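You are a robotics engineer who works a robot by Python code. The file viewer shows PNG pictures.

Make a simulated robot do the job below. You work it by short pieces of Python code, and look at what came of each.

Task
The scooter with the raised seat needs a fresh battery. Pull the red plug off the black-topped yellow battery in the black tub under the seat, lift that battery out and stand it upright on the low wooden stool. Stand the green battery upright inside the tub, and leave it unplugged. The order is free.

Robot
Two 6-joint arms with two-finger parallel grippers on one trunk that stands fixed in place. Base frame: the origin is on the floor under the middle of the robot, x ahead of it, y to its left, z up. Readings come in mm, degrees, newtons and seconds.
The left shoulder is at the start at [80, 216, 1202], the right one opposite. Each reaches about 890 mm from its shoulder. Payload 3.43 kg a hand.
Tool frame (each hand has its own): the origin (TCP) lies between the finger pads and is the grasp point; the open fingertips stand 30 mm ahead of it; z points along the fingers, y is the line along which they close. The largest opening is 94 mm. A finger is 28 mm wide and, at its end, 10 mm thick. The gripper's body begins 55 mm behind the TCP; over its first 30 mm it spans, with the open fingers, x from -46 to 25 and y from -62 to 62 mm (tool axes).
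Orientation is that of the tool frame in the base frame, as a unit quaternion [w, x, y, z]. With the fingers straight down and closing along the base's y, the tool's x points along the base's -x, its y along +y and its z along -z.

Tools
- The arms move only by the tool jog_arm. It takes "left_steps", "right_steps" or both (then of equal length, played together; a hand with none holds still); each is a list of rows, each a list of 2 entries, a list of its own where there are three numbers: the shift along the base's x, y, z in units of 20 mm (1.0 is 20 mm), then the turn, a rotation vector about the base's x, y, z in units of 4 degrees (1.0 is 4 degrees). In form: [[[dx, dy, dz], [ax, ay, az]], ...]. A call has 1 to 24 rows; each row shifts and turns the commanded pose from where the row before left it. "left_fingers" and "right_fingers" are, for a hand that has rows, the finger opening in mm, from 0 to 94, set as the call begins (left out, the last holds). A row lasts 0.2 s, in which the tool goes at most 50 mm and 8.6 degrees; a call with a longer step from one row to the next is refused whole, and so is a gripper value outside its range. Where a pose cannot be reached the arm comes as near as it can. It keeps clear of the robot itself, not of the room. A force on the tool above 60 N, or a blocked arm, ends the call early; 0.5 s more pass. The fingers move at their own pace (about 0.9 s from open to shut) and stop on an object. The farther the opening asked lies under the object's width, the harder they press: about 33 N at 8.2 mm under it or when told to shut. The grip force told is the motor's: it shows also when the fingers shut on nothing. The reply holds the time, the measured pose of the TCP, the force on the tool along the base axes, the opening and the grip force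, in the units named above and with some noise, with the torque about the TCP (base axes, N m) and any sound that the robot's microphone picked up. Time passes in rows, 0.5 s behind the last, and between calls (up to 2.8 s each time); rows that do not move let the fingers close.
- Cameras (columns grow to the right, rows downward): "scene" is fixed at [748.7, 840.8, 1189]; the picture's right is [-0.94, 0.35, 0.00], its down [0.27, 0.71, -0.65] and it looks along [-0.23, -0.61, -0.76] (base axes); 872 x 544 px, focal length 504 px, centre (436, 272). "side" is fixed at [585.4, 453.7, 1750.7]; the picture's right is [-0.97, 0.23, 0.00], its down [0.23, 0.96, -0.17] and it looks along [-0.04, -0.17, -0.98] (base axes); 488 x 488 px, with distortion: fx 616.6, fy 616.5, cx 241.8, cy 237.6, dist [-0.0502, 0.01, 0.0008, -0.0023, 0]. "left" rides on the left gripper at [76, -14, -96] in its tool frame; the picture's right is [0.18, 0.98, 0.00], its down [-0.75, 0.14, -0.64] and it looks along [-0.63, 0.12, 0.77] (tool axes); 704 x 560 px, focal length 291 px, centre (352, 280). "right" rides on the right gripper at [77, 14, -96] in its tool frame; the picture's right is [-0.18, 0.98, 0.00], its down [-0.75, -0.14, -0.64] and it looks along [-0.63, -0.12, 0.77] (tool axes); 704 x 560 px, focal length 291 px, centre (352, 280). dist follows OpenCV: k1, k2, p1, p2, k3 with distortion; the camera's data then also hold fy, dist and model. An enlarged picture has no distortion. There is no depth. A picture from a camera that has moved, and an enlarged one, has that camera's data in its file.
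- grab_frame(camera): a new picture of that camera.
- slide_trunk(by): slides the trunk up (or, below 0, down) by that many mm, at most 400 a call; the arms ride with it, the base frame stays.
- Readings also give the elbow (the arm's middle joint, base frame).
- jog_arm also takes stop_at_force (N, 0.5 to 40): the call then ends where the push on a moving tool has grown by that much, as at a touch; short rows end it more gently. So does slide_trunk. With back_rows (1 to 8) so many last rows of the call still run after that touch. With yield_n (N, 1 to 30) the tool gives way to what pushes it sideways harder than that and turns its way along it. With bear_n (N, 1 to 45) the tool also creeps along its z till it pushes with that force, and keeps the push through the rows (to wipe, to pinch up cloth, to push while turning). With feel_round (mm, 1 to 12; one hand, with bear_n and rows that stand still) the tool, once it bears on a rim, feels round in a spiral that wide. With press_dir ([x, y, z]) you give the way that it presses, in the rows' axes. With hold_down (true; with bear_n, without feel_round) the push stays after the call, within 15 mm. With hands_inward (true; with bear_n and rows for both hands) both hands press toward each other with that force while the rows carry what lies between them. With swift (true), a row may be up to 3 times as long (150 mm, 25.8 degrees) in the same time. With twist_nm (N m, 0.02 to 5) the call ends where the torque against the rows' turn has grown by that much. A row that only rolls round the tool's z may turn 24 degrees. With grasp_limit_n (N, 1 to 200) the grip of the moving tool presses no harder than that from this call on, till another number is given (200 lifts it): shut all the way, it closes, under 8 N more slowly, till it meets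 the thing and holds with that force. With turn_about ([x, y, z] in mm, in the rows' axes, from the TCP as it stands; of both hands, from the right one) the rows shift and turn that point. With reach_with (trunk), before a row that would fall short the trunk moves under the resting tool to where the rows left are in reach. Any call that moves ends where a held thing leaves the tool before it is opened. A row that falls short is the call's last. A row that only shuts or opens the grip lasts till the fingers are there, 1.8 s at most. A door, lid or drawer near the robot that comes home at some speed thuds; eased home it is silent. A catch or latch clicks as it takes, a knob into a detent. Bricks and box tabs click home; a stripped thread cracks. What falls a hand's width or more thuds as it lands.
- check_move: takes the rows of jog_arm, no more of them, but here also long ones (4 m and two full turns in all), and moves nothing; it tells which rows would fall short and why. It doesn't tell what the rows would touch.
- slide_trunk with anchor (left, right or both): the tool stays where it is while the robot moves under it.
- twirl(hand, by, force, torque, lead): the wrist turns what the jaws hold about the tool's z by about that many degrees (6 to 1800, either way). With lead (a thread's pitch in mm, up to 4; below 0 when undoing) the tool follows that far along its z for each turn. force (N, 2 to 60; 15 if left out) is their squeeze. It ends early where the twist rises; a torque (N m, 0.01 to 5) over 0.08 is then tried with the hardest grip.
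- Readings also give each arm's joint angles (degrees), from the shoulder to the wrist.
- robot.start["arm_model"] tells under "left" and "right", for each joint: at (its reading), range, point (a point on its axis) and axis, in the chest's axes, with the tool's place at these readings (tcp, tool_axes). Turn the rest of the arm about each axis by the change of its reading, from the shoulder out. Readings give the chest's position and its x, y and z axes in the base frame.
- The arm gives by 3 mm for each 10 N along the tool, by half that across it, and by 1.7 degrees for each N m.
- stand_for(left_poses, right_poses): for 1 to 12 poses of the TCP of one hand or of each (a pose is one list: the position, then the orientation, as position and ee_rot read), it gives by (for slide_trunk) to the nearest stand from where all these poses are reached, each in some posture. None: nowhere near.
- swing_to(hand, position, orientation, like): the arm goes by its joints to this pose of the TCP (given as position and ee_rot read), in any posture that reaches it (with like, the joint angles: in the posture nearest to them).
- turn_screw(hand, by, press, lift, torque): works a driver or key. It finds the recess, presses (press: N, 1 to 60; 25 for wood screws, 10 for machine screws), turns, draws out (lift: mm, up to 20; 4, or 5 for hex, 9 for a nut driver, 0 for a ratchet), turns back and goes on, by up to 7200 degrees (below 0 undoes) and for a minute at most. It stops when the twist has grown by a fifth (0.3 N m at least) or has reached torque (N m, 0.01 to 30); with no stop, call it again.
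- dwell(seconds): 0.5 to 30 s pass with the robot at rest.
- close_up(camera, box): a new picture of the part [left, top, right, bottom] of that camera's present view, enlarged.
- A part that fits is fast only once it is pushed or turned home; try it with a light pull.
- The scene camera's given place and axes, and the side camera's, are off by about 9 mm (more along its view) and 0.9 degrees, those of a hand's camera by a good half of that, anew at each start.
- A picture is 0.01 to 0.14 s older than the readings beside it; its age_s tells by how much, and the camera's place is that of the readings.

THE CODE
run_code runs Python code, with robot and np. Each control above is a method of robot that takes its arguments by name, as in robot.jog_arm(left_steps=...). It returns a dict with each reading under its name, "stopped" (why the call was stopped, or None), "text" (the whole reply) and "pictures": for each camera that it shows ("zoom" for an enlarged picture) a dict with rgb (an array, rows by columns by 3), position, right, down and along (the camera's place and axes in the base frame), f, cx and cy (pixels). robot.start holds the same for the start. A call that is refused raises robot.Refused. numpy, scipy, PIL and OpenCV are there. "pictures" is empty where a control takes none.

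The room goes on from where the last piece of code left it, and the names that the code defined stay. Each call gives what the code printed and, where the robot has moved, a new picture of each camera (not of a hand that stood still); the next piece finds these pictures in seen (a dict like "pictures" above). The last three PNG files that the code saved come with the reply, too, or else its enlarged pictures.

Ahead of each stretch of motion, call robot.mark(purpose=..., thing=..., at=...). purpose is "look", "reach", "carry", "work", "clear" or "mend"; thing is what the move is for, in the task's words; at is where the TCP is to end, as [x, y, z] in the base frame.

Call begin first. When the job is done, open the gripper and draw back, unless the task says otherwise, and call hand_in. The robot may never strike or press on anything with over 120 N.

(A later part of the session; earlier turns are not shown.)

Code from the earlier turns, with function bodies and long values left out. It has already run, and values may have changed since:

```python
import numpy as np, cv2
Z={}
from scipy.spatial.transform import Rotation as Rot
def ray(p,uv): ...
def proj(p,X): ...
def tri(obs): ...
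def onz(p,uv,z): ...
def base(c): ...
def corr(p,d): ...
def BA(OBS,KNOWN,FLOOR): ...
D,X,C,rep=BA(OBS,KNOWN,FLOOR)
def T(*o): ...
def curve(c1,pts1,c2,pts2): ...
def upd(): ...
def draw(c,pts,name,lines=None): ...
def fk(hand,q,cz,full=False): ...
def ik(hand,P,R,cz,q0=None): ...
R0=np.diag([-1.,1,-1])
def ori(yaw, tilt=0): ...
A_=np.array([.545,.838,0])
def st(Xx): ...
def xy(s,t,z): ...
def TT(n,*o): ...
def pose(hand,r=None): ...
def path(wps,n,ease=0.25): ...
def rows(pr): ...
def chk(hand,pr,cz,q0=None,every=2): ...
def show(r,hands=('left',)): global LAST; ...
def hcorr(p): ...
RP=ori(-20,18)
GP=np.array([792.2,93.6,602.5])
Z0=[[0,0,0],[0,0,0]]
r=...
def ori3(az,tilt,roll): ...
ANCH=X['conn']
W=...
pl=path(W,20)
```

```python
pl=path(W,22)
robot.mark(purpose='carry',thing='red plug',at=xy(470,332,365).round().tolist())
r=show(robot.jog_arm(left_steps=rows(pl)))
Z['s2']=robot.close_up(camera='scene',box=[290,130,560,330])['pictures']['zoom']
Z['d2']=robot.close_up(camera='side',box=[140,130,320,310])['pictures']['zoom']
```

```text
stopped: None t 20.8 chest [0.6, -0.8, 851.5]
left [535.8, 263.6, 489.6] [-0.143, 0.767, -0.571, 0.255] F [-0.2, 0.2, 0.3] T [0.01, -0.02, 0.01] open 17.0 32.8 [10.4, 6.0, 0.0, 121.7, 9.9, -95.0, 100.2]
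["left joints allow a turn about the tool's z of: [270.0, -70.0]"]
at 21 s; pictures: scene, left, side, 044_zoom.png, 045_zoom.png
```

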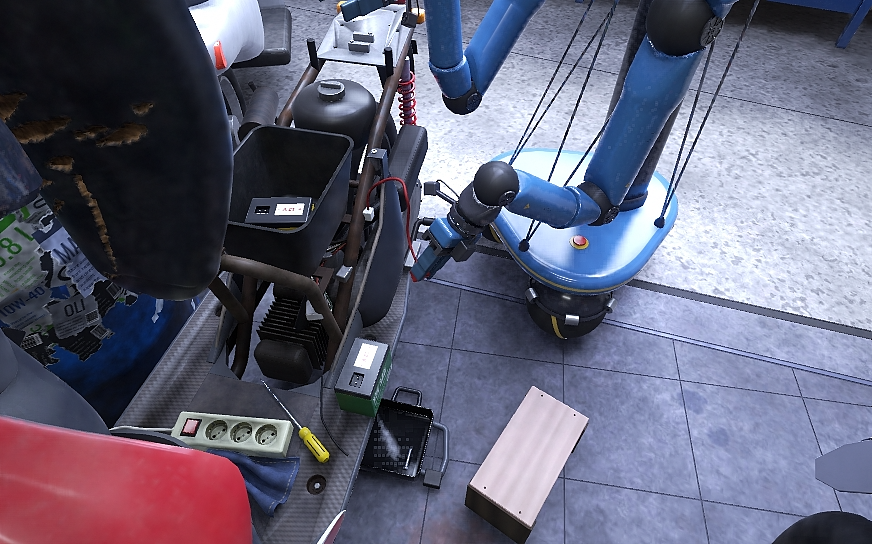

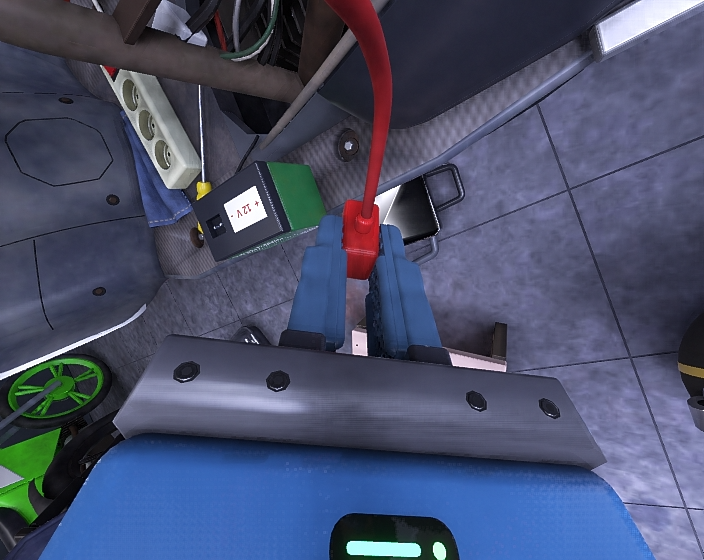

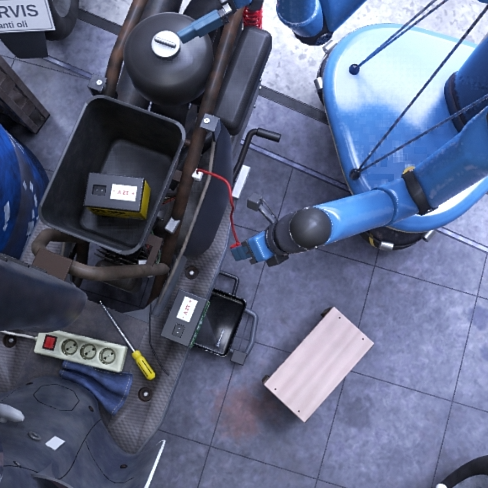

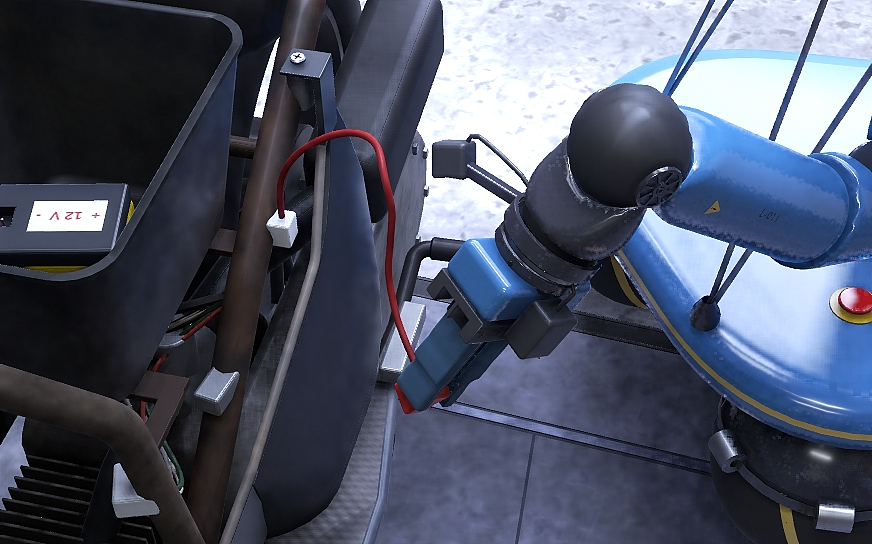

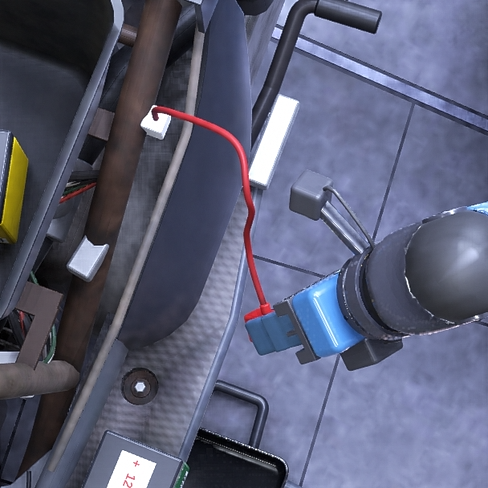

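```python
RR=ori3(-8,32,118)
Prel=xy(447,340,385)-RR[:,2]*30
pl=path([pose('left'),(Prel,RR)],7,ease=.4)
chk('left',pl,851.5,every=7)
r=show(robot.jog_arm(left_steps=rows(pl)))
Z['s2']=robot.close_up(camera='scene',box=[290,130,560,330])['pictures']['zoom']
Z['d2']=robot.close_up(camera='side',box=[140,130,320,310])['pictures']['zoom']
```

```text
max step 26.0 0.9
0 [535.8 263.6 489.6] st [512.9 305.3] [ 10.3   5.8   0.  121.8   9.8 -94.9 100.1] 0.0
7 [512.8 191.5 410.4] st [439.9 325.4] [ -1.6  -2.7   0.  116.8   3.4 -82.4 112.2] 0.0
stopped: None t 22.7 chest [0.6, -0.8, 851.5]
left [512.9, 192.5, 412.2] [-0.126, 0.788, -0.551, 0.246] F [-0.4, 0.1, 0.1] T [-0.03, 0.01, 0.04] open 16.9 32.8 [-1.6, -2.7, 0.0, 117.0, 3.3, -82.4, 112.2]
["left joints allow a turn about the tool's z of: [280.0, -60.0]"]
at 23 s; pictures: scene, left, side, 048_zoom.png, 049_zoom.png
```

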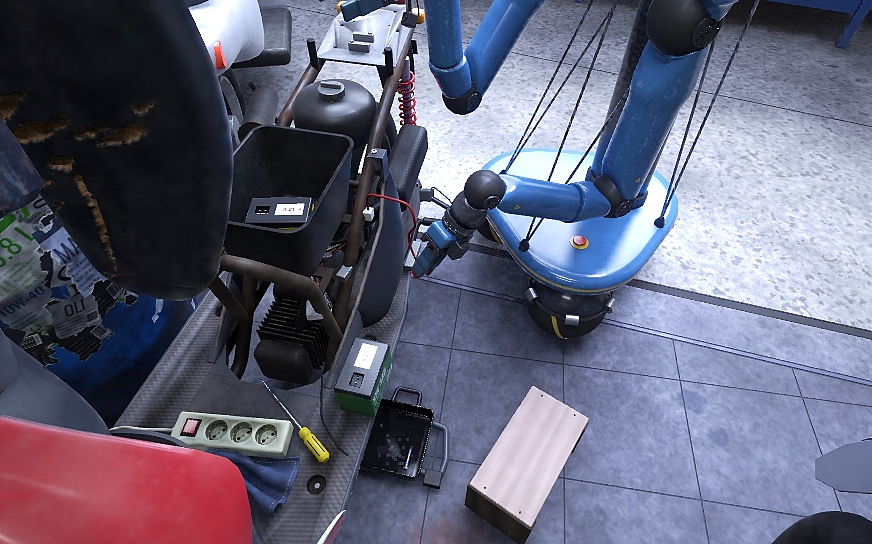

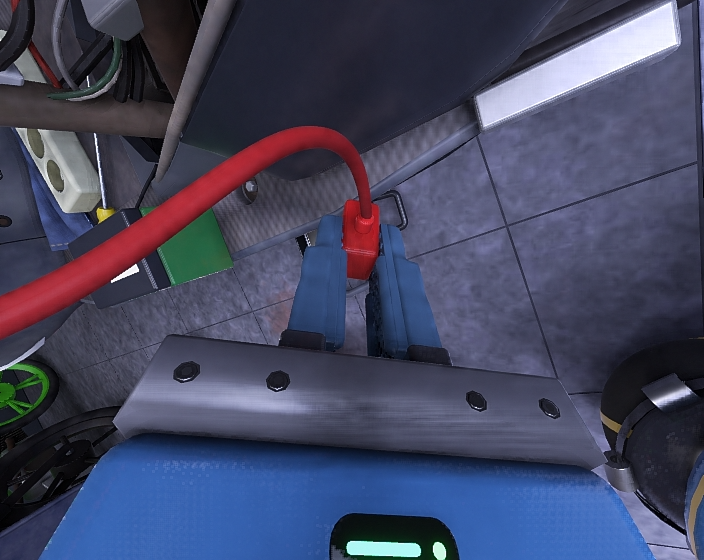

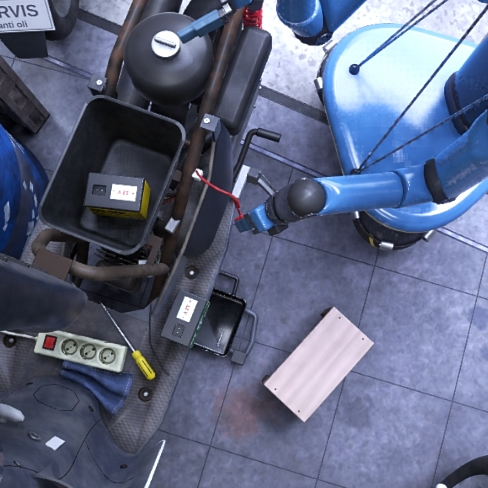

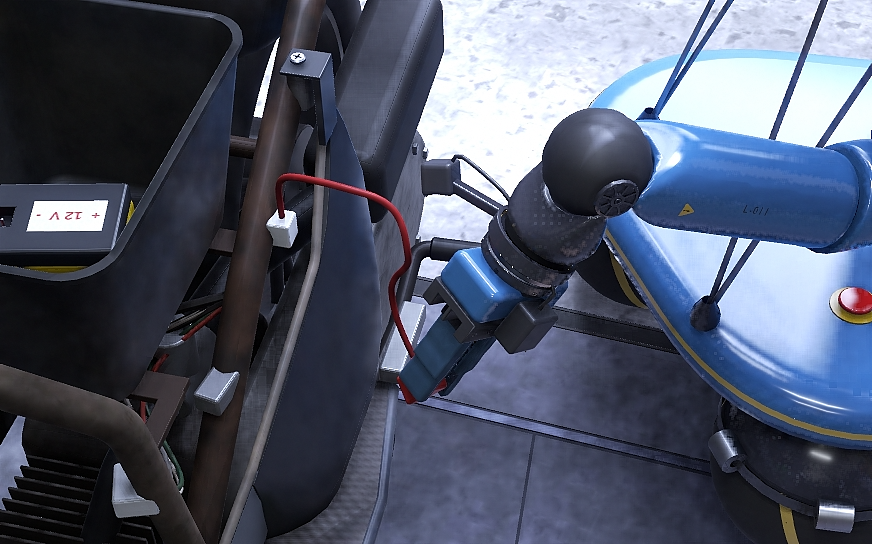

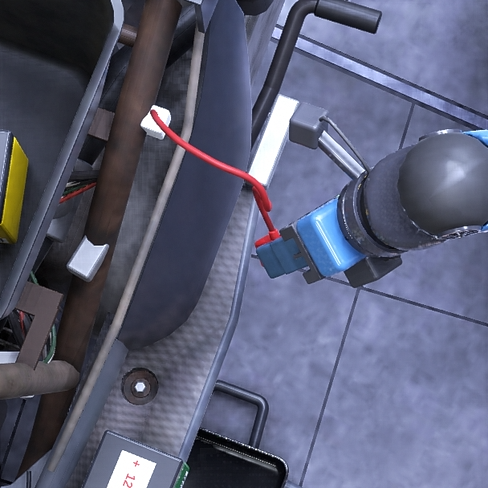

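```python
P,R=pose('left')
Pb=xy(505,285,505)
robot.mark(purpose='clear',thing='red plug',at=Pb.round().tolist())
pl=path([(P,R),(P-R[:,2]*40+A_*12,R),(Pb,ori3(-8,34,100))],7,ease=.4)
r=show(robot.jog_arm(left_steps=[Z0]*3+rows(pl),left_fingers=44))
Z['s2']=robot.close_up(camera='scene',box=[290,130,560,330])['pictures']['zoom']
Z['d2']=robot.close_up(camera='side',box=[140,130,320,310])['pictures']['zoom']
```

```text
stopped: None t 26.2 chest [0.6, -0.8, 851.5]
left [513.5, 267.4, 503.9] [-0.171, 0.689, -0.663, 0.236] F [-0.1, -0.7, 0.6] T [0.01, 0.0, 0.0] open 43.7 0.1 [11.9, 4.3, 0.0, 126.8, 11.0, -98.7, 85.1]
["left joints allow a turn about the tool's z of: [250.0, -80.0]"]
at 26 s; pictures: scene, left, side, 052_zoom.png, 053_zoom.png
```

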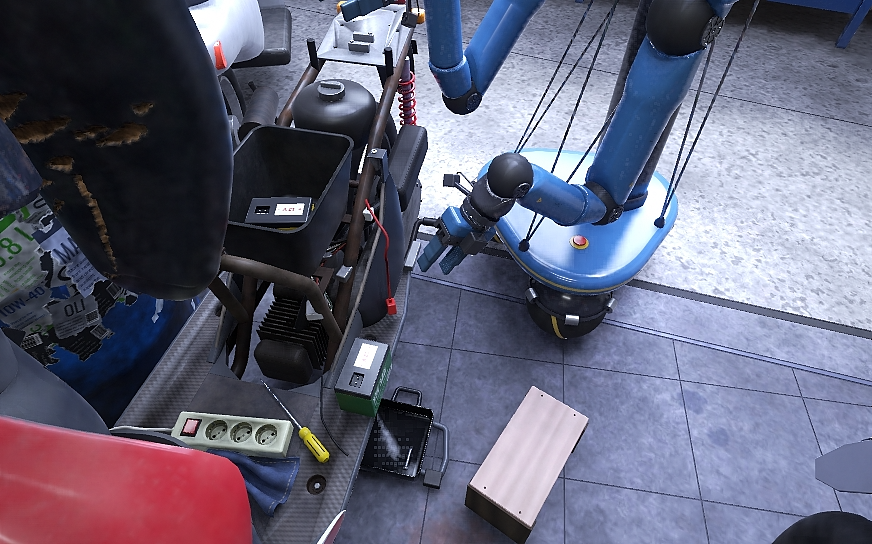

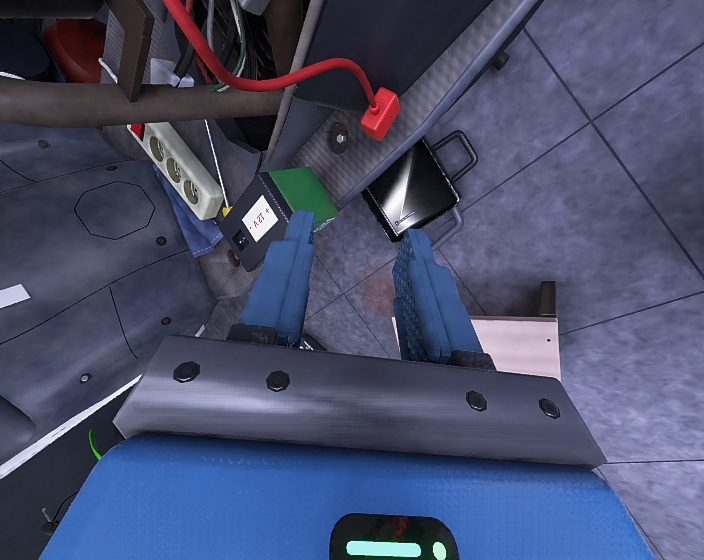

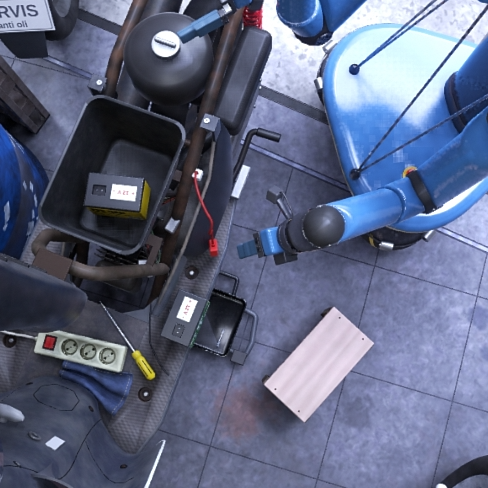

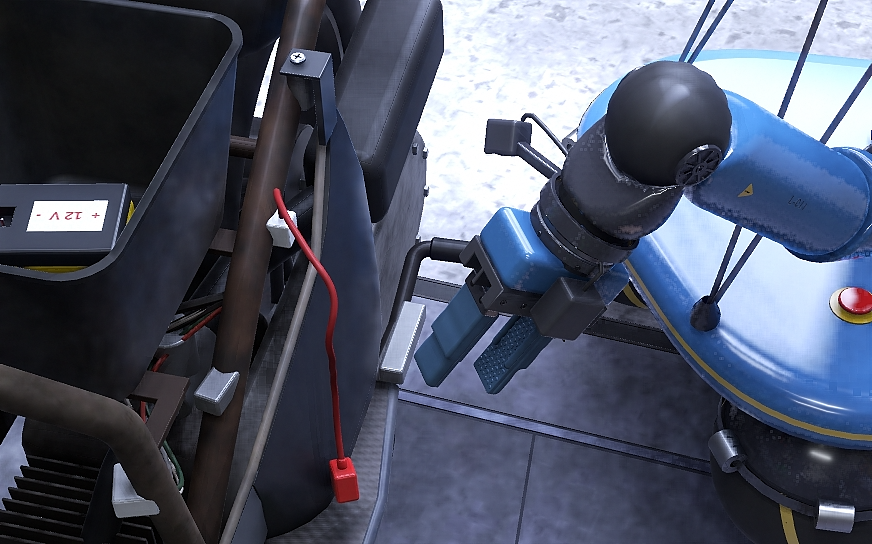

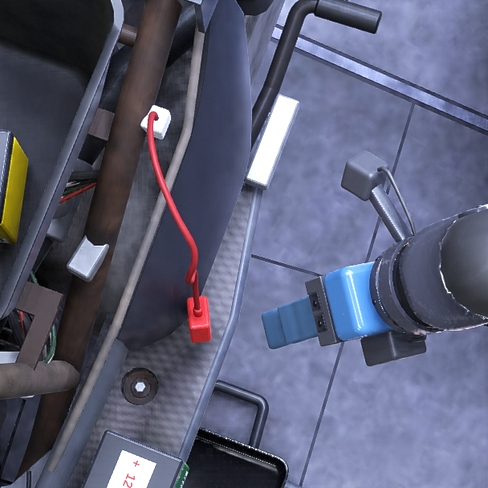

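```python
def cc(p,n): return corr(p,D[n])
C['s2']=cc(Z['s2'],'scene');C['d2']=cc(Z['d2'],'side')
TT('plug',('s2',(345,480)),('d2',(199,320)))
TT('lead bend',('s2',(335,297)),('d2',(194,248)))
Xc,e=T(('s2',(508,137)),('d2',(365,175)));P,R=pose('left');cam_t=R.T@(Xc-P);print('cam housing',cam_t,e)
# hand point cloud (tool frame)
def box(lo,hi,n=6):
    g=np.stack(np.meshgrid(*[np.linspace(a,b,n) for a,b in zip(lo,hi)]),-1).reshape(-1,3);return g
CR=np.array([[0.18,0.98,0],[-0.75,0.14,-0.64],[-0.63,0.12,0.77]])
def handpts(op):
    w=op/2
    return {'cam':cam_t+box([-13]*3,[13]*3)@CR,'body':np.r_[box([-25,-62,-100],[25,62,-55]),box([-50,-22,-105],[-25,22,-55])],
            'fing':np.r_[box([-15,w,-55],[15,w+15,10]),box([-15,-w-15,-55],[15,-w,10]),box([-14,w,10],[14,w+10,30]),box([-14,-w-10,10],[14,-w,30])]}
def tubwall():
    pts=[]
    for z in np.linspace(480,631,40):
        f=(z-480)/151;hs=101.5+f*(132-101.5);ht=72.5+f*(96.5-72.5);rr=25
        for ex in ((0,6) if z>630 else (0,)):
            for sx,sy in((1,1),(1,-1),(-1,1),(-1,-1)):
                for a in np.linspace(0,np.pi/2,10): pts.append([484+sx*(hs-rr+(rr+ex)*np.cos(a)),585.5+sy*(ht-rr+(rr+ex)*np.sin(a)),z])
                for u in np.linspace(0,1,25):
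                    pts.append([484+sx*(hs+ex),585.5+sy*u*(ht-rr),z]);pts.append([484+sx*u*(hs-rr),585.5+sy*(ht+ex),z])
    return np.array([xy(*p) for p in pts])
from scipy.spatial import cKDTree
TW=cKDTree(tubwall())
def clear(P,R,op): return {k:round(float(TW.query(v@R.T+P)[0].min()),1) for k,v in handpts(op).items()}
for tilt in (8,9,10):
    for z in (555,560,565):
        Rr=ori(-20,tilt);Pp=np.array([770,102.5,z])-np.array([.94,-.342,0])*np.tan(np.radians(tilt))*(z-548)
        print(tilt,z,Pp,clear(Pp,Rr,94),ik('left',Pp,Rr,851.5))
Z['s3']=robot.close_up(camera='scene',box=[290,130,560,330])['pictures']['zoom']
Z['d3']=robot.close_up(camera='side',box=[72,150,162,240])['pictures']['zoom']
```

```text
plug [605.9 222.1 339.1] st [516.3 386.7 339.1] [0.3 0.3]
lead bend [594.4 196.2 512.9] st [488.4 391.1 512.9] [0.9 0.9]
cam housing [  83.3  -17.5 -112.9] [0.1 0.1]
8 555 [769.1 102.8 555. ] {'cam': 6.9, 'body': 41.5, 'fing': 28.7} (array([ -8.9,  68.3,   0. ,  29.5,   1.5, -89.9, -11. ]), 4.3096141206895683e-13)
8 560 [768.4 103.1 560. ] {'cam': 11.1, 'body': 42.7, 'fing': 29.8} (array([ -8.9,  68. ,   0. ,  30.9,   1.5, -91.1, -11. ]), 5.1155584831832194e-12)
8 565 [767.8 103.3 565. ] {'cam': 15.8, 'body': 43.8, 'fing': 31.0} (array([ -8.9,  67.8,   0. ,  32.3,   1.5, -92.2, -11. ]), 1.318332799200358e-12)
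9 555 [769.  102.9 555. ] {'cam': 4.8, 'body': 41.9, 'fing': 28.8} (array([ -8.8,  66.5,   0. ,  33. ,   1.7, -90.7, -11. ]), 5.167234505362858e-13)
9 560 [768.2 103.2 560. ] {'cam': 9.1, 'body': 43.1, 'fing': 29.9} (array([ -8.8,  66.3,   0. ,  34.4,   1.7, -91.9, -11. ]), 5.791683266055563e-13)
9 565 [767.5 103.4 565. ] {'cam': 13.9, 'body': 44.2, 'fing': 31.1} (array([ -8.8,  66.1,   0. ,  35.6,   1.7, -92.9, -11. ]), 3.7332393551093887e-13)
10 555 [768.8 102.9 555. ] {'cam': 3.0, 'body': 42.2, 'fing': 28.8} (array([ -8.8,  65. ,   0. ,  36.1,   1.9, -91.3, -11. ]), 4.005870721986854e-13)
10 560 [768.  103.2 560. ] {'cam': 7.3, 'body': 43.4, 'fing': 30.0} (array([ -8.7,  64.8,   0. ,  37.3,   1.9, -92.4, -11. ]), 4.4308185461986054e-13)
10 565 [767.2 103.5 565. ] {'cam': 12.2, 'body': 44.5, 'fing': 31.3} (array([ -8.7,  64.7,   0. ,  38.5,   2. , -93.4, -11. ]), 4.3255333265834226e-13)
at 26 s; pictures: 055_zoom.png, 056_zoom.png
```

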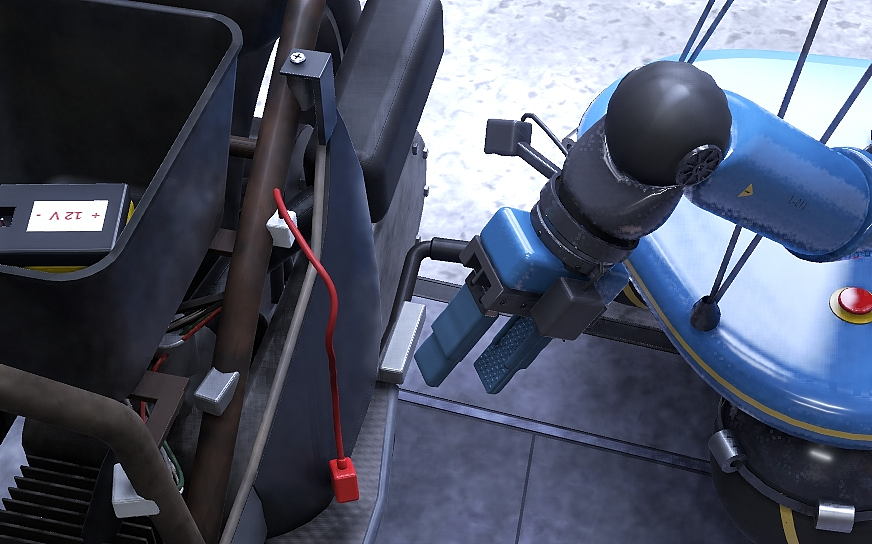

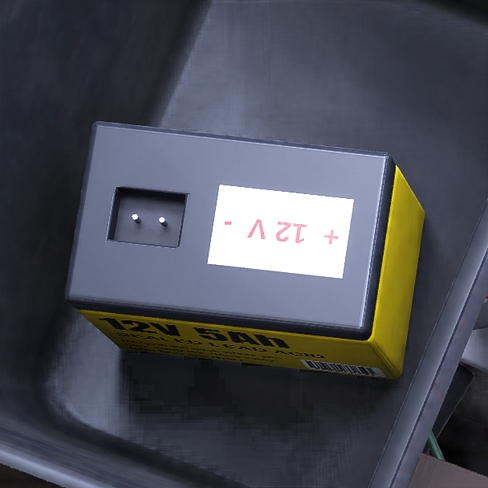

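```python
RO=ori(-20,8);GO=np.array([768.9,102.3,561.5])
W=[pose('left'),(xy(515,330,625),ori3(-8,42,75)),(xy(515,450,703),ori3(-12,37,35)),(xy(508,555,690),ori3(-19,20,4)),(GO+[0,0,70],ori(-20,9)),(GO,RO)]
pl=path(W,22,ease=.22)
chk('left',pl,851.5)
print([min(clear(P_,R_.as_matrix(),94).values()) for P_,R_ in zip(*pl)])
lead=np.concatenate([np.linspace(a,b,20) for a,b in [(xy(398,458,495),xy(405,455,545)),(xy(405,455,545),xy(488,391,515)),(xy(488,391,515),xy(516,387,339))]]);LT=cKDTree(lead)
def clearL(P,R,op): return round(min(float(LT.query(v@R.T+P)[0].min()) for v in handpts(op).values()))
print([clearL(P_,R_.as_matrix(),94) for P_,R_ in zip(*pl)])
print(robot.check_move(left_steps=rows(pl))['text'])
```

```text
max step 46.3 7.9
0 [513.5 267.4 503.9] st [503.9 284.6] [ 11.9   4.2   0.  126.9  11.  -98.7  85.2] 0.0
2 [518.2 266.4 522.2] st [505.7 289. ] [  11.6    6.1    0.   128.2   11.1 -100.7   82.9] 0.0
4 [533.5 261.5 573.5] st [509.9 304.5] [  10.6   12.1    0.   130.6   11.3 -105.9   76. ] 0.0
6 [560.9 250.  630.1] st [515.2 333.8] [   8.8   20.4    0.   130.1   12.  -109.5   64.5] 0.0
8 [596.3 229.3 670. ] st [517.2 374.7] [   5.5   30.3    0.   123.6   11.1 -114.4   51.6] 0.0
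9 [615.7 216.2 686. ] st [516.7 398.1] [   3.5   34.5    0.   119.5   10.1 -115.    44.9] 1.3
10 [635.  202.5 697.4] st [515.8 421.8] [   1.6   38.3    0.   114.8    9.  -115.    37.9] 1.5
12 [670.5 177.3 702.8] st [514.  465.2] [  -1.3   44.5    0.   104.2    7.8 -114.5   24. ] 0.0
14 [702.7 153.3 699.7] st [511.5 505.3] [  -3.6   51.2    0.    90.5    7.3 -114.2   10.6] 0.0
16 [735.  128.6 692.2] st [508.3 545.8] [  -6.1   58.7    0.    74.     5.1 -111.7   -3.1] 0.0
18 [768.9 102.3 633.3] st [504.8 588.5] [  -8.8   70.3    0.    39.2    1.8 -100.4  -10.5] 0.0
20 [768.9 102.3 580.4] st [504.8 588.6] [ -8.9  68.5   0.   33.5   1.6 -93.9 -10.9] 0.0
22 [768.9 102.3 561.5] st [504.8 588.6] [ -8.9  68.3   0.   30.5   1.5 -91.  -10.9] 0.0
[160.3, 158.2, 151.9, 141.3, 123.5, 101.1, 84.7, 71.0, 62.1, 58.9, 58.1, 58.2, 47.2, 34.3, 27.1, 29.5, 44.0, 52.4, 44.8, 38.8, 30.8, 17.3, 12.8]
[60, 60, 58, 62, 77, 94, 96, 103, 112, 124, 137, 149, 157, 165, 165, 166, 167, 167, 155, 147, 136, 124, 120]
every row is in reach
at 26 s; pictures: scene, side
```

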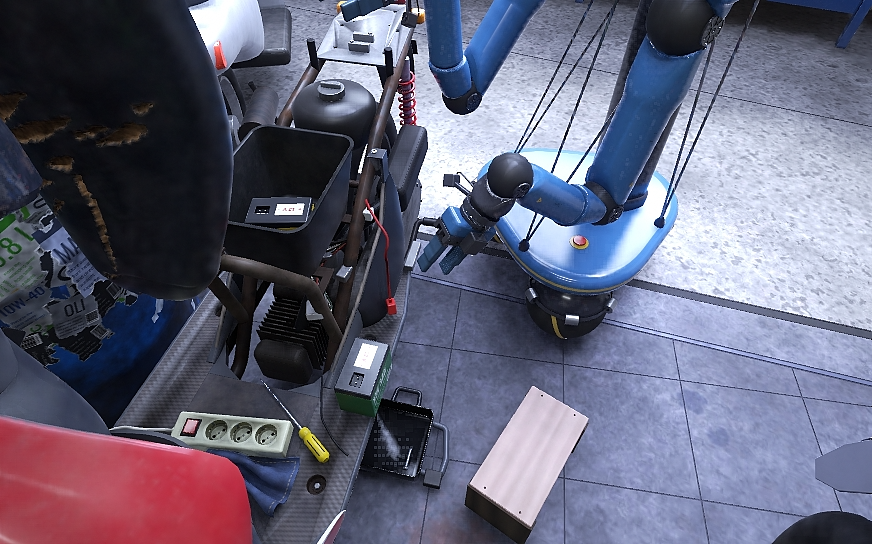

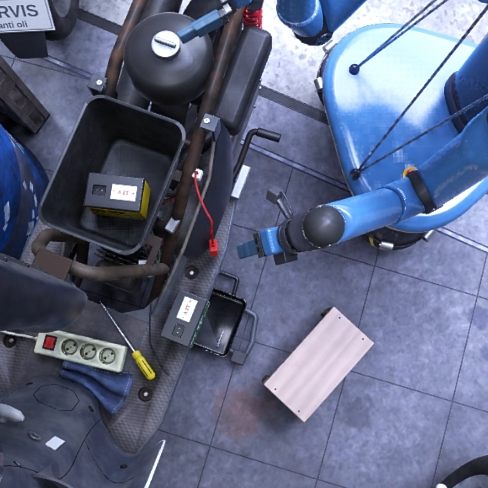

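```python
W=[pose('left'),(xy(515,330,625),ori3(-8,44,75)),(xy(515,450,703),ori3(-12,40,35)),(xy(508,555,690),ori3(-19,21,4)),(GO+[0,0,70],ori(-20,9)),(GO,RO)]
pl=path(W,24,ease=.24)
robot.mark(purpose='reach',thing='yellow battery',at=GO.round().tolist())
r=show(robot.jog_arm(left_steps=rows(pl),left_fingers=94))
Z['s2']=robot.close_up(camera='scene',box=[200,120,392,240])['pictures']['zoom']
C['l2']=hcorr(robot.close_up(camera='left',box=[180,60,560,362])['pictures']['zoom'])
```

```text
stopped: None t 31.5 chest [0.6, -0.8, 851.5]
left [769.4, 103.0, 559.9] [0.07, 0.176, 0.982, -0.01] F [0.5, 0.0, 0.6] T [0.0, 0.01, 0.02] open 93.9 0.1 [-8.9, 68.6, 0.0, 29.6, 1.4, -90.3, -11.2]
["left joints allow a turn about the tool's z of: [160.0, -180.0]"]
at 32 s; pictures: scene, left, side, 060_zoom.png, 061_zoom.png
```

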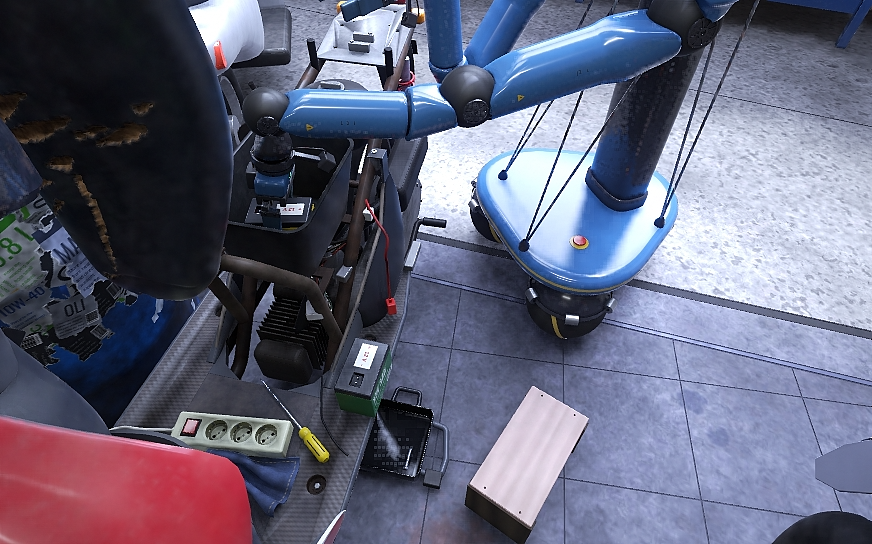

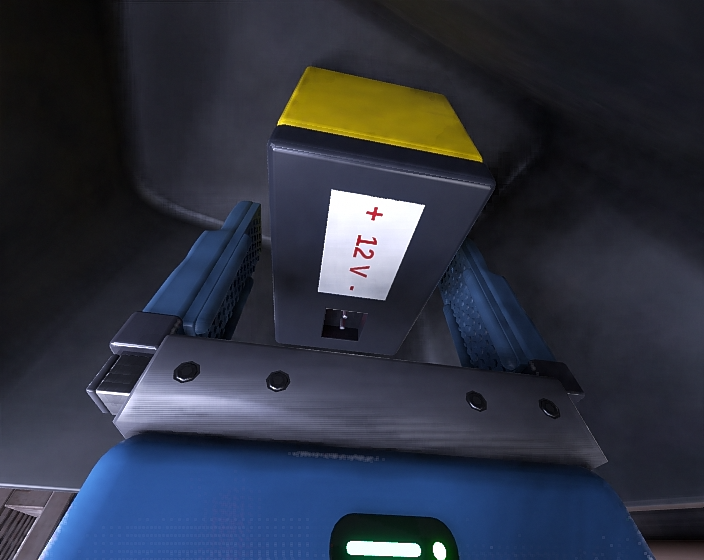

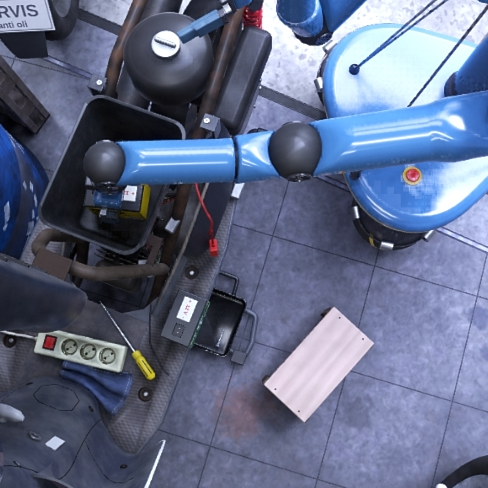

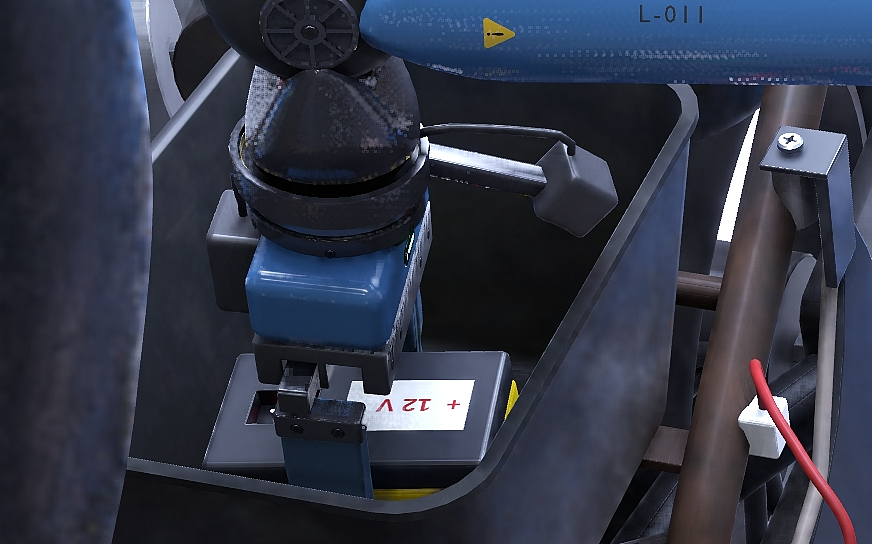

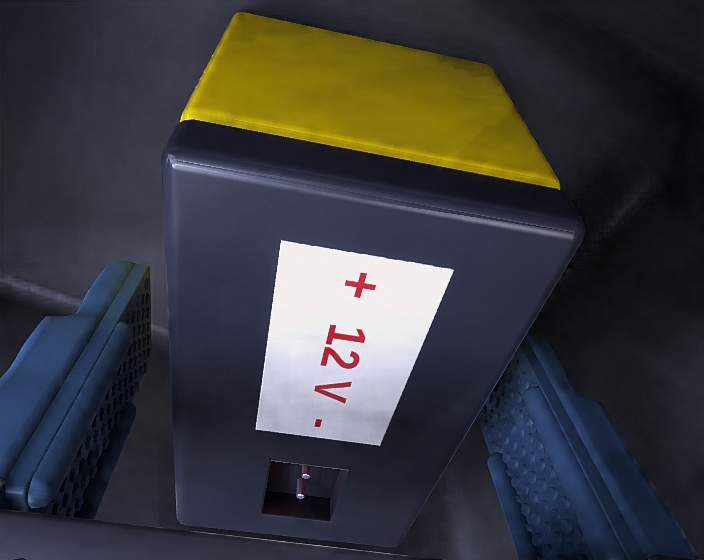

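```python
P,R=pose('left')
lab=[onz(C['l2'],uv,564.5) for uv in[(281,240),(453,269),(381,445),(256,430)]]
print([R.T@(l-P) for l in lab])
bb=[onz(C['l2'],(236,12),z) for z in (470,475,480,485)];print([R.T@(l-P) for l in bb],bb)
off=np.mean([R.T@(l-P) for l in lab],0)[1]
if abs(off)<3:
    r=show(robot.jog_arm(left_steps=[Z0],left_fingers=0))
    if 62<r['left_opening']<74:
        robot.mark(purpose='carry',thing='yellow battery',at=[413,545,233])
        r=show(robot.slide_trunk(by=200))
Z['s2']=robot.close_up(camera='scene',box=[150,20,420,190])['pictures']['zoom']
```

```text
[array([ 41.9, -16.1, -10.7]), array([ 42.2,  13.3, -10.6]), array([-6.6, 14.1, -3.6]), array([ -7.2, -15.5,  -3.7])]
[array([ 62.9, -36.4,  81.7]), array([ 63.4, -35.9,  76.6]), array([ 63.8, -35.3,  71.4]), array([ 64.2, -34.7,  66.3])] [array([709.3,  86.9, 470. ]), array([708.4,  87.8, 475. ]), array([707.5,  88.7, 480. ]), array([706.6,  89.6, 485. ])]
stopped: None t 32.8 chest [0.5, -1.0, 851.5]
left [770.0, 101.5, 560.7] [0.065, 0.175, 0.982, -0.011] F [-2.2, -2.7, -0.3] T [0.06, -0.04, 0.07] open 74.4 32.5 [-9.0, 69.7, 0.0, 27.5, 1.4, -89.7, -11.2]
["left joints allow a turn about the tool's z of: [160.0, -180.0]"]
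at 33 s; pictures: scene, left, side, 064_zoom.png
```

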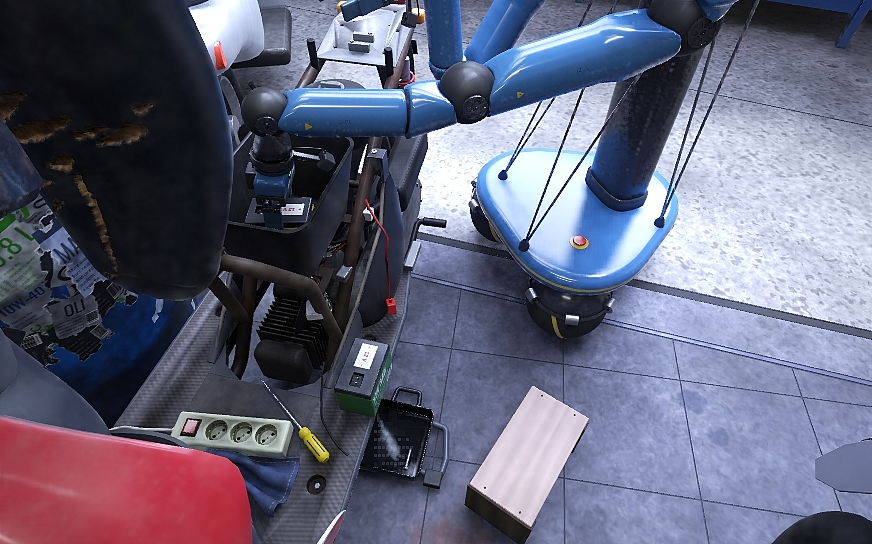

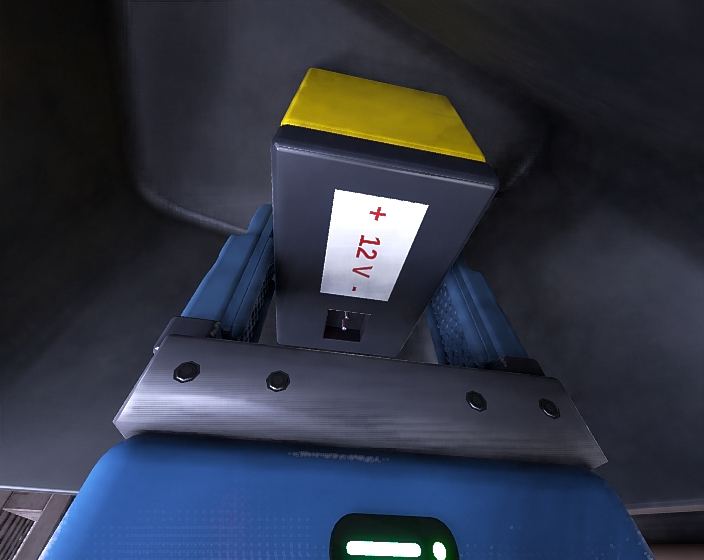

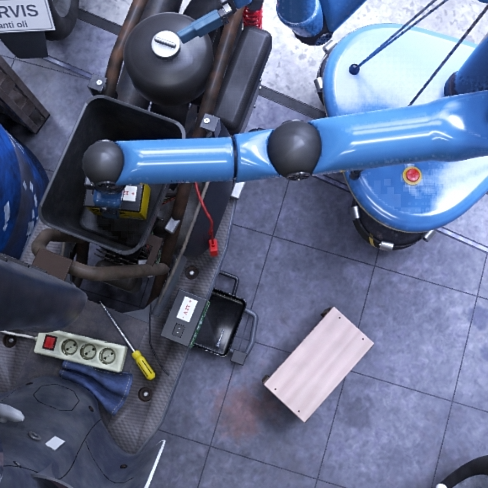

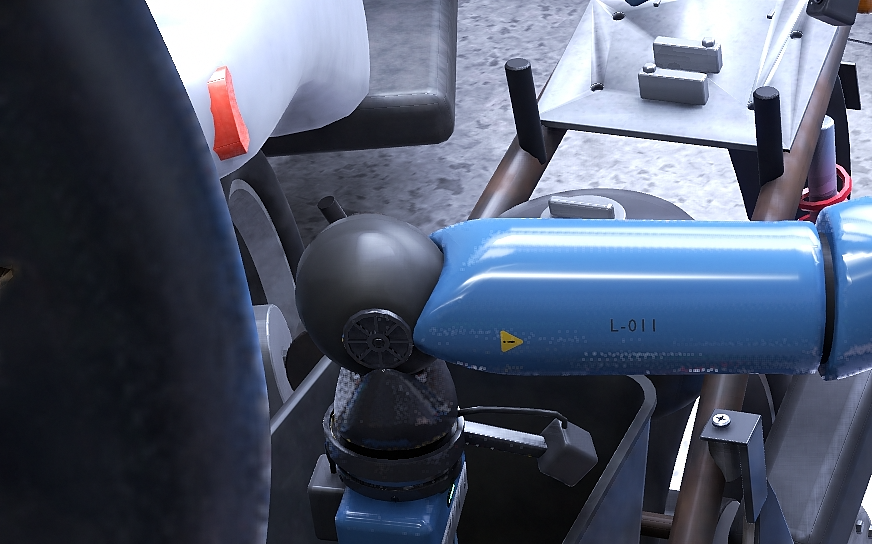

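```python
C['l3']=hcorr(robot.close_up(camera='left',box=[170,190,370,349])['pictures']['zoom'])
C['l4']=hcorr(robot.close_up(camera='left',box=[380,230,560,373])['pictures']['zoom'])
Z['d3']=robot.close_up(camera='side',box=[72,150,162,240])['pictures']['zoom']
P,R=pose('left');pp=hcorr(seen['left'])
for uv in [(272,146),(497,184),(396,357),(277,344)]:
    print(R.T@(onz(pp,uv,562.5)-P))
```

```text
[ 50.6 -34.7  -8.6]
[52.  33.2 -8.7]
[-59.7  35.    6.2]
[-60.  -34.2   6.1]
at 33 s; pictures: 066_zoom.png, 067_zoom.png, 068_zoom.png
```

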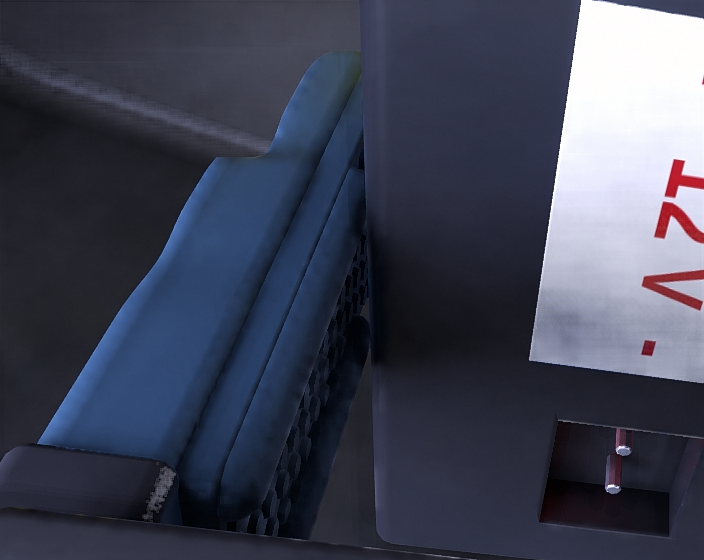

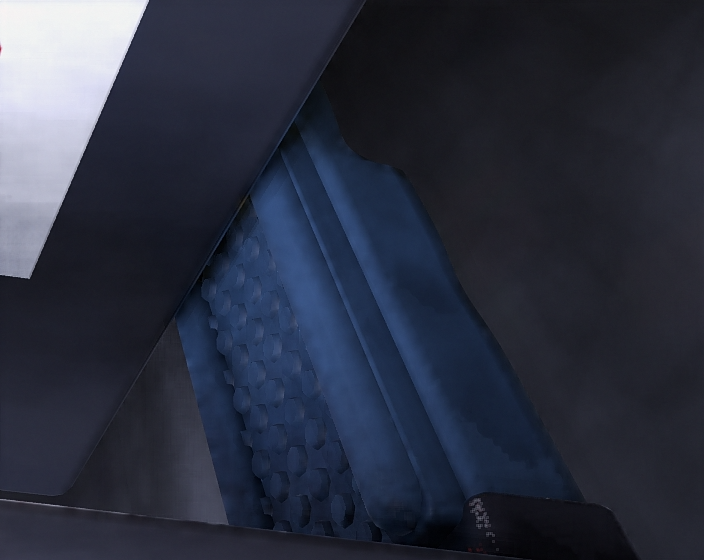

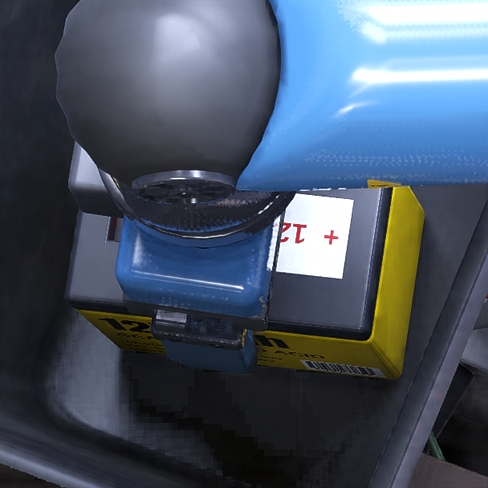

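```python
P,R=pose('left')
def tray(p,uv,P=P,R=R):
    o,d=ray(p,uv);return R.T@(o-P),R.T@d
def atx(od,x): o,d=od;return o+d*(x-o[0])/d[0]
for nm,c,uv in [('tip corner','l3',(358,52)),('rail base end','l3',(349,170)),('rail top end','l3',(364,172)),('rail base rear','l3',(222,490)),('rail top rear','l3',(268,497)),('far rail end','l3',(362,316)),('R far rail','l4',(176,320))]:
    od=tray(C[c],uv);print(nm,[atx(od,x) for x in (14,12,-12)])
# earlier picture with the opening at 45.7
Pa=np.array([764.1,104.2,771.6]);Ra=Rot.from_quat([0.17,0.973,-0.029,0.153]).as_matrix()
for nm,uv in [('tip near',(490,172)),('tip far',(437,312)),('rail base end',(520,284)),('rail top end',(497,289)),('far rail base end',(466,415)),('far rail top end',(443,422))]:
    od=tray(C['l1f'],uv,Pa,Ra);print(nm,[atx(od,x) for x in (14,12,-12,-14)])
```

```text
tip corner [array([ 14. , -41.9,  26.7]), array([ 12. , -42.7,  30.6]), array([-12. , -52.1,  76.4])]
rail base end [array([ 14. , -37.2,  -0.3]), array([ 12. , -37.9,   2.7]), array([-12. , -45.5,  38.4])]
rail top end [array([ 14. , -35.6,  -0.3]), array([ 12. , -36.2,   2.7]), array([-12. , -43.3,  38.5])]
rail base rear [array([ 14. , -36.9, -45.3]), array([ 12. , -37.6, -43.8]), array([-12. , -45.1, -24.9])]
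rail top rear [array([ 14. , -33.5, -45.5]), array([ 12. , -34. , -43.9]), array([-12. , -40.3, -25.1])]
far rail end [array([ 14. , -31. , -23.7]), array([ 12. , -31.5, -21.4]), array([-12. , -36.8,   5.5])]
R far rail [array([ 14. ,  19.5, -29.2]), array([ 12. ,  20.6, -27.1]), array([-12. ,  34.2,  -2.2])]
tip near [array([14. , 23.1, 26.6]), array([12. , 24.4, 30.4]), array([-12. ,  39.2,  75.8]), array([-14. ,  40.4,  79.6])]
tip far [array([14. , 11.7, -7.2]), array([12. , 12.6, -4.5]), array([-12. ,  23.2,  28.5]), array([-14. ,  24.1,  31.2])]
rail base end [array([14. , 22.7,  0.6]), array([12. , 23.9,  3.6]), array([-12. ,  38.6,  39.5]), array([-14. ,  39.8,  42.5])]
rail top end [array([14. , 19.6, -1.1]), array([12. , 20.7,  1.8]), array([-12. ,  34.2,  37.1]), array([-14. ,  35.4,  40. ])]
far rail base end [array([ 14. ,  12.7, -23.4]), array([ 12. ,  13.7, -21.2]), array([-12. ,  24.7,   5.8]), array([-14. ,  25.6,   8. ])]
far rail top end [array([ 14. ,  10.2, -24.9]), array([ 12. ,  11.1, -22.7]), array([-12. ,  21.2,   3.7]), array([-14. ,  22. ,   5.9])]
at 33 s; pictures: none, as the robot has not moved
```

```python
robot.mark(purpose='mend',thing='yellow battery',at=[771,101,571])
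r=show(robot.jog_arm(left_steps=[Z0,[[.04,-.03,.27],[0,0,0]],[[.04,-.03,.27],[0,0,0]]],left_fingers=81))
r=show(robot.jog_arm(left_steps=[Z0],left_fingers=0))
C['l3']=hcorr(robot.close_up(camera='left',box=[170,120,550,422])['pictures']['zoom'])
```

```text
stopped: None t 34.4 chest [0.7, -0.8, 851.5]
left [771.1, 100.9, 571.0] [0.066, 0.176, 0.982, -0.011] F [0.2, -0.5, 0.9] T [0.0, -0.03, 0.02] open 81.7 0.1 [-9.0, 70.8, 0.0, 27.1, 1.4, -90.4, -11.1]
["left joints allow a turn about the tool's z of: [160.0, -180.0]"]
stopped: None t 35.6 chest [0.5, -0.8, 851.5]
left [771.7, 100.2, 572.1] [0.065, 0.176, 0.982, -0.012] F [-1.5, 0.5, 1.7] T [0.0, -0.04, -0.01] open 69.9 32.8 [-9.0, 71.2, 0.0, 26.3, 1.4, -90.1, -11.2]
["left joints allow a turn about the tool's z of: [160.0, -180.0]"]
at 36 s; pictures: scene, left, side, 071_zoom.png
```

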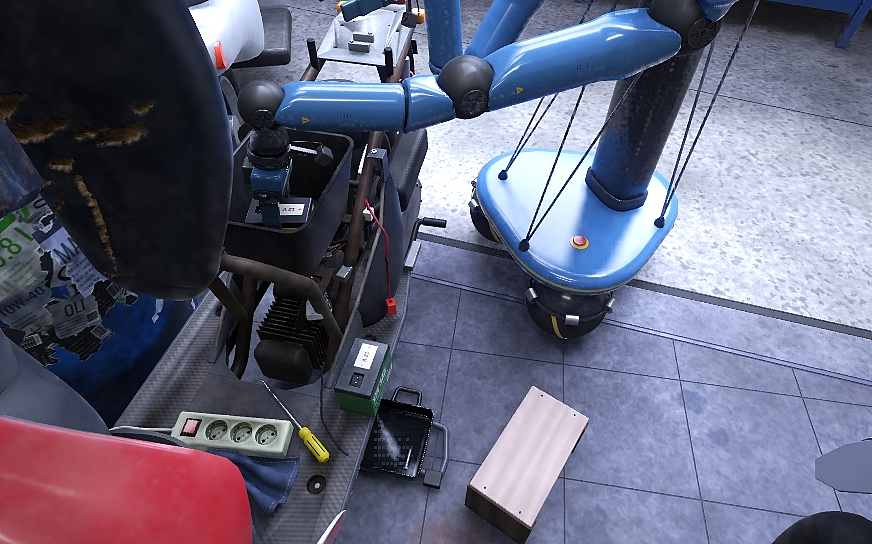

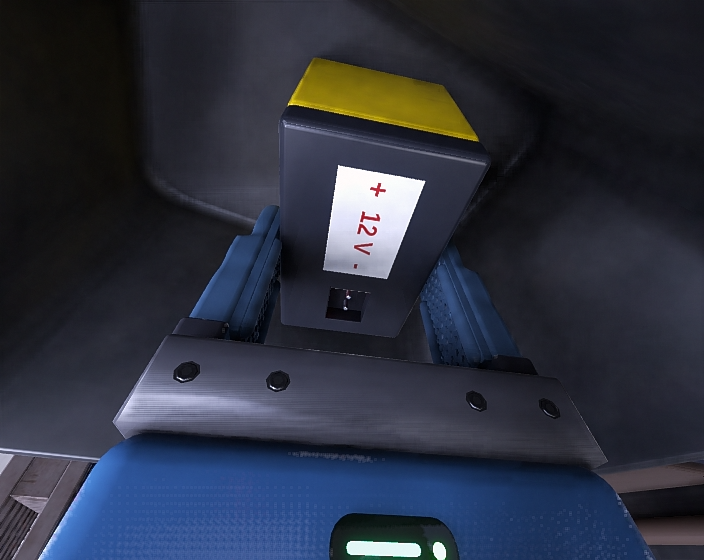

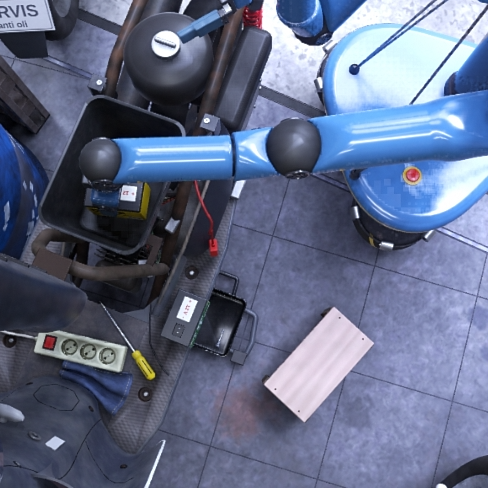

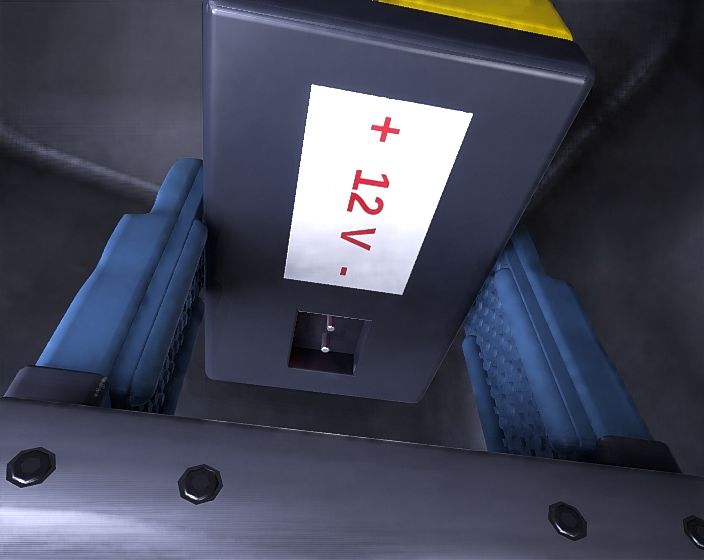

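```python
def label(p,roi=(250,90,480,330)):
    im=p['rgb'].astype(int);m=((im.min(2)>165)).astype(np.uint8);mm=np.zeros_like(m);mm[roi[1]:roi[3],roi[0]:roi[2]]=1;m*=mm
    cs,_=cv2.findContours(m,cv2.RETR_EXTERNAL,cv2.CHAIN_APPROX_NONE);c=max(cs,key=cv2.contourArea)
    return cv2.approxPolyDP(c,6,True).reshape(-1,2).tolist()
print(label(seen['left']))
robot.mark(purpose='carry',thing='yellow battery',at=[413,545,244])
r=show(robot.jog_arm(left_steps=[[[-.02,0,d/20],[0,0,0]] for d in (2,4,6,7,6)]))
print(label(robot.grab_frame(camera='left')['pictures']['left']))
```

```text
[[338, 165], [325, 255], [382, 261], [377, 269], [386, 278], [424, 181]]
stopped: None t 37.8 chest [2.5, 1.1, 851.9]
left [768.8, 101.0, 595.9] [0.062, 0.176, 0.982, -0.012] F [-1.1, -0.4, -15.5] T [-0.07, -0.05, -0.02] open 69.9 33.0 [-9.0, 70.4, 0.0, 32.7, 1.4, -95.7, -11.0]
["left joints allow a turn about the tool's z of: [160.0, -180.0]"]
[[338, 165], [323, 269], [328, 259], [345, 268], [337, 271], [386, 278], [424, 181]]
at 38 s; pictures: scene, left, side
```

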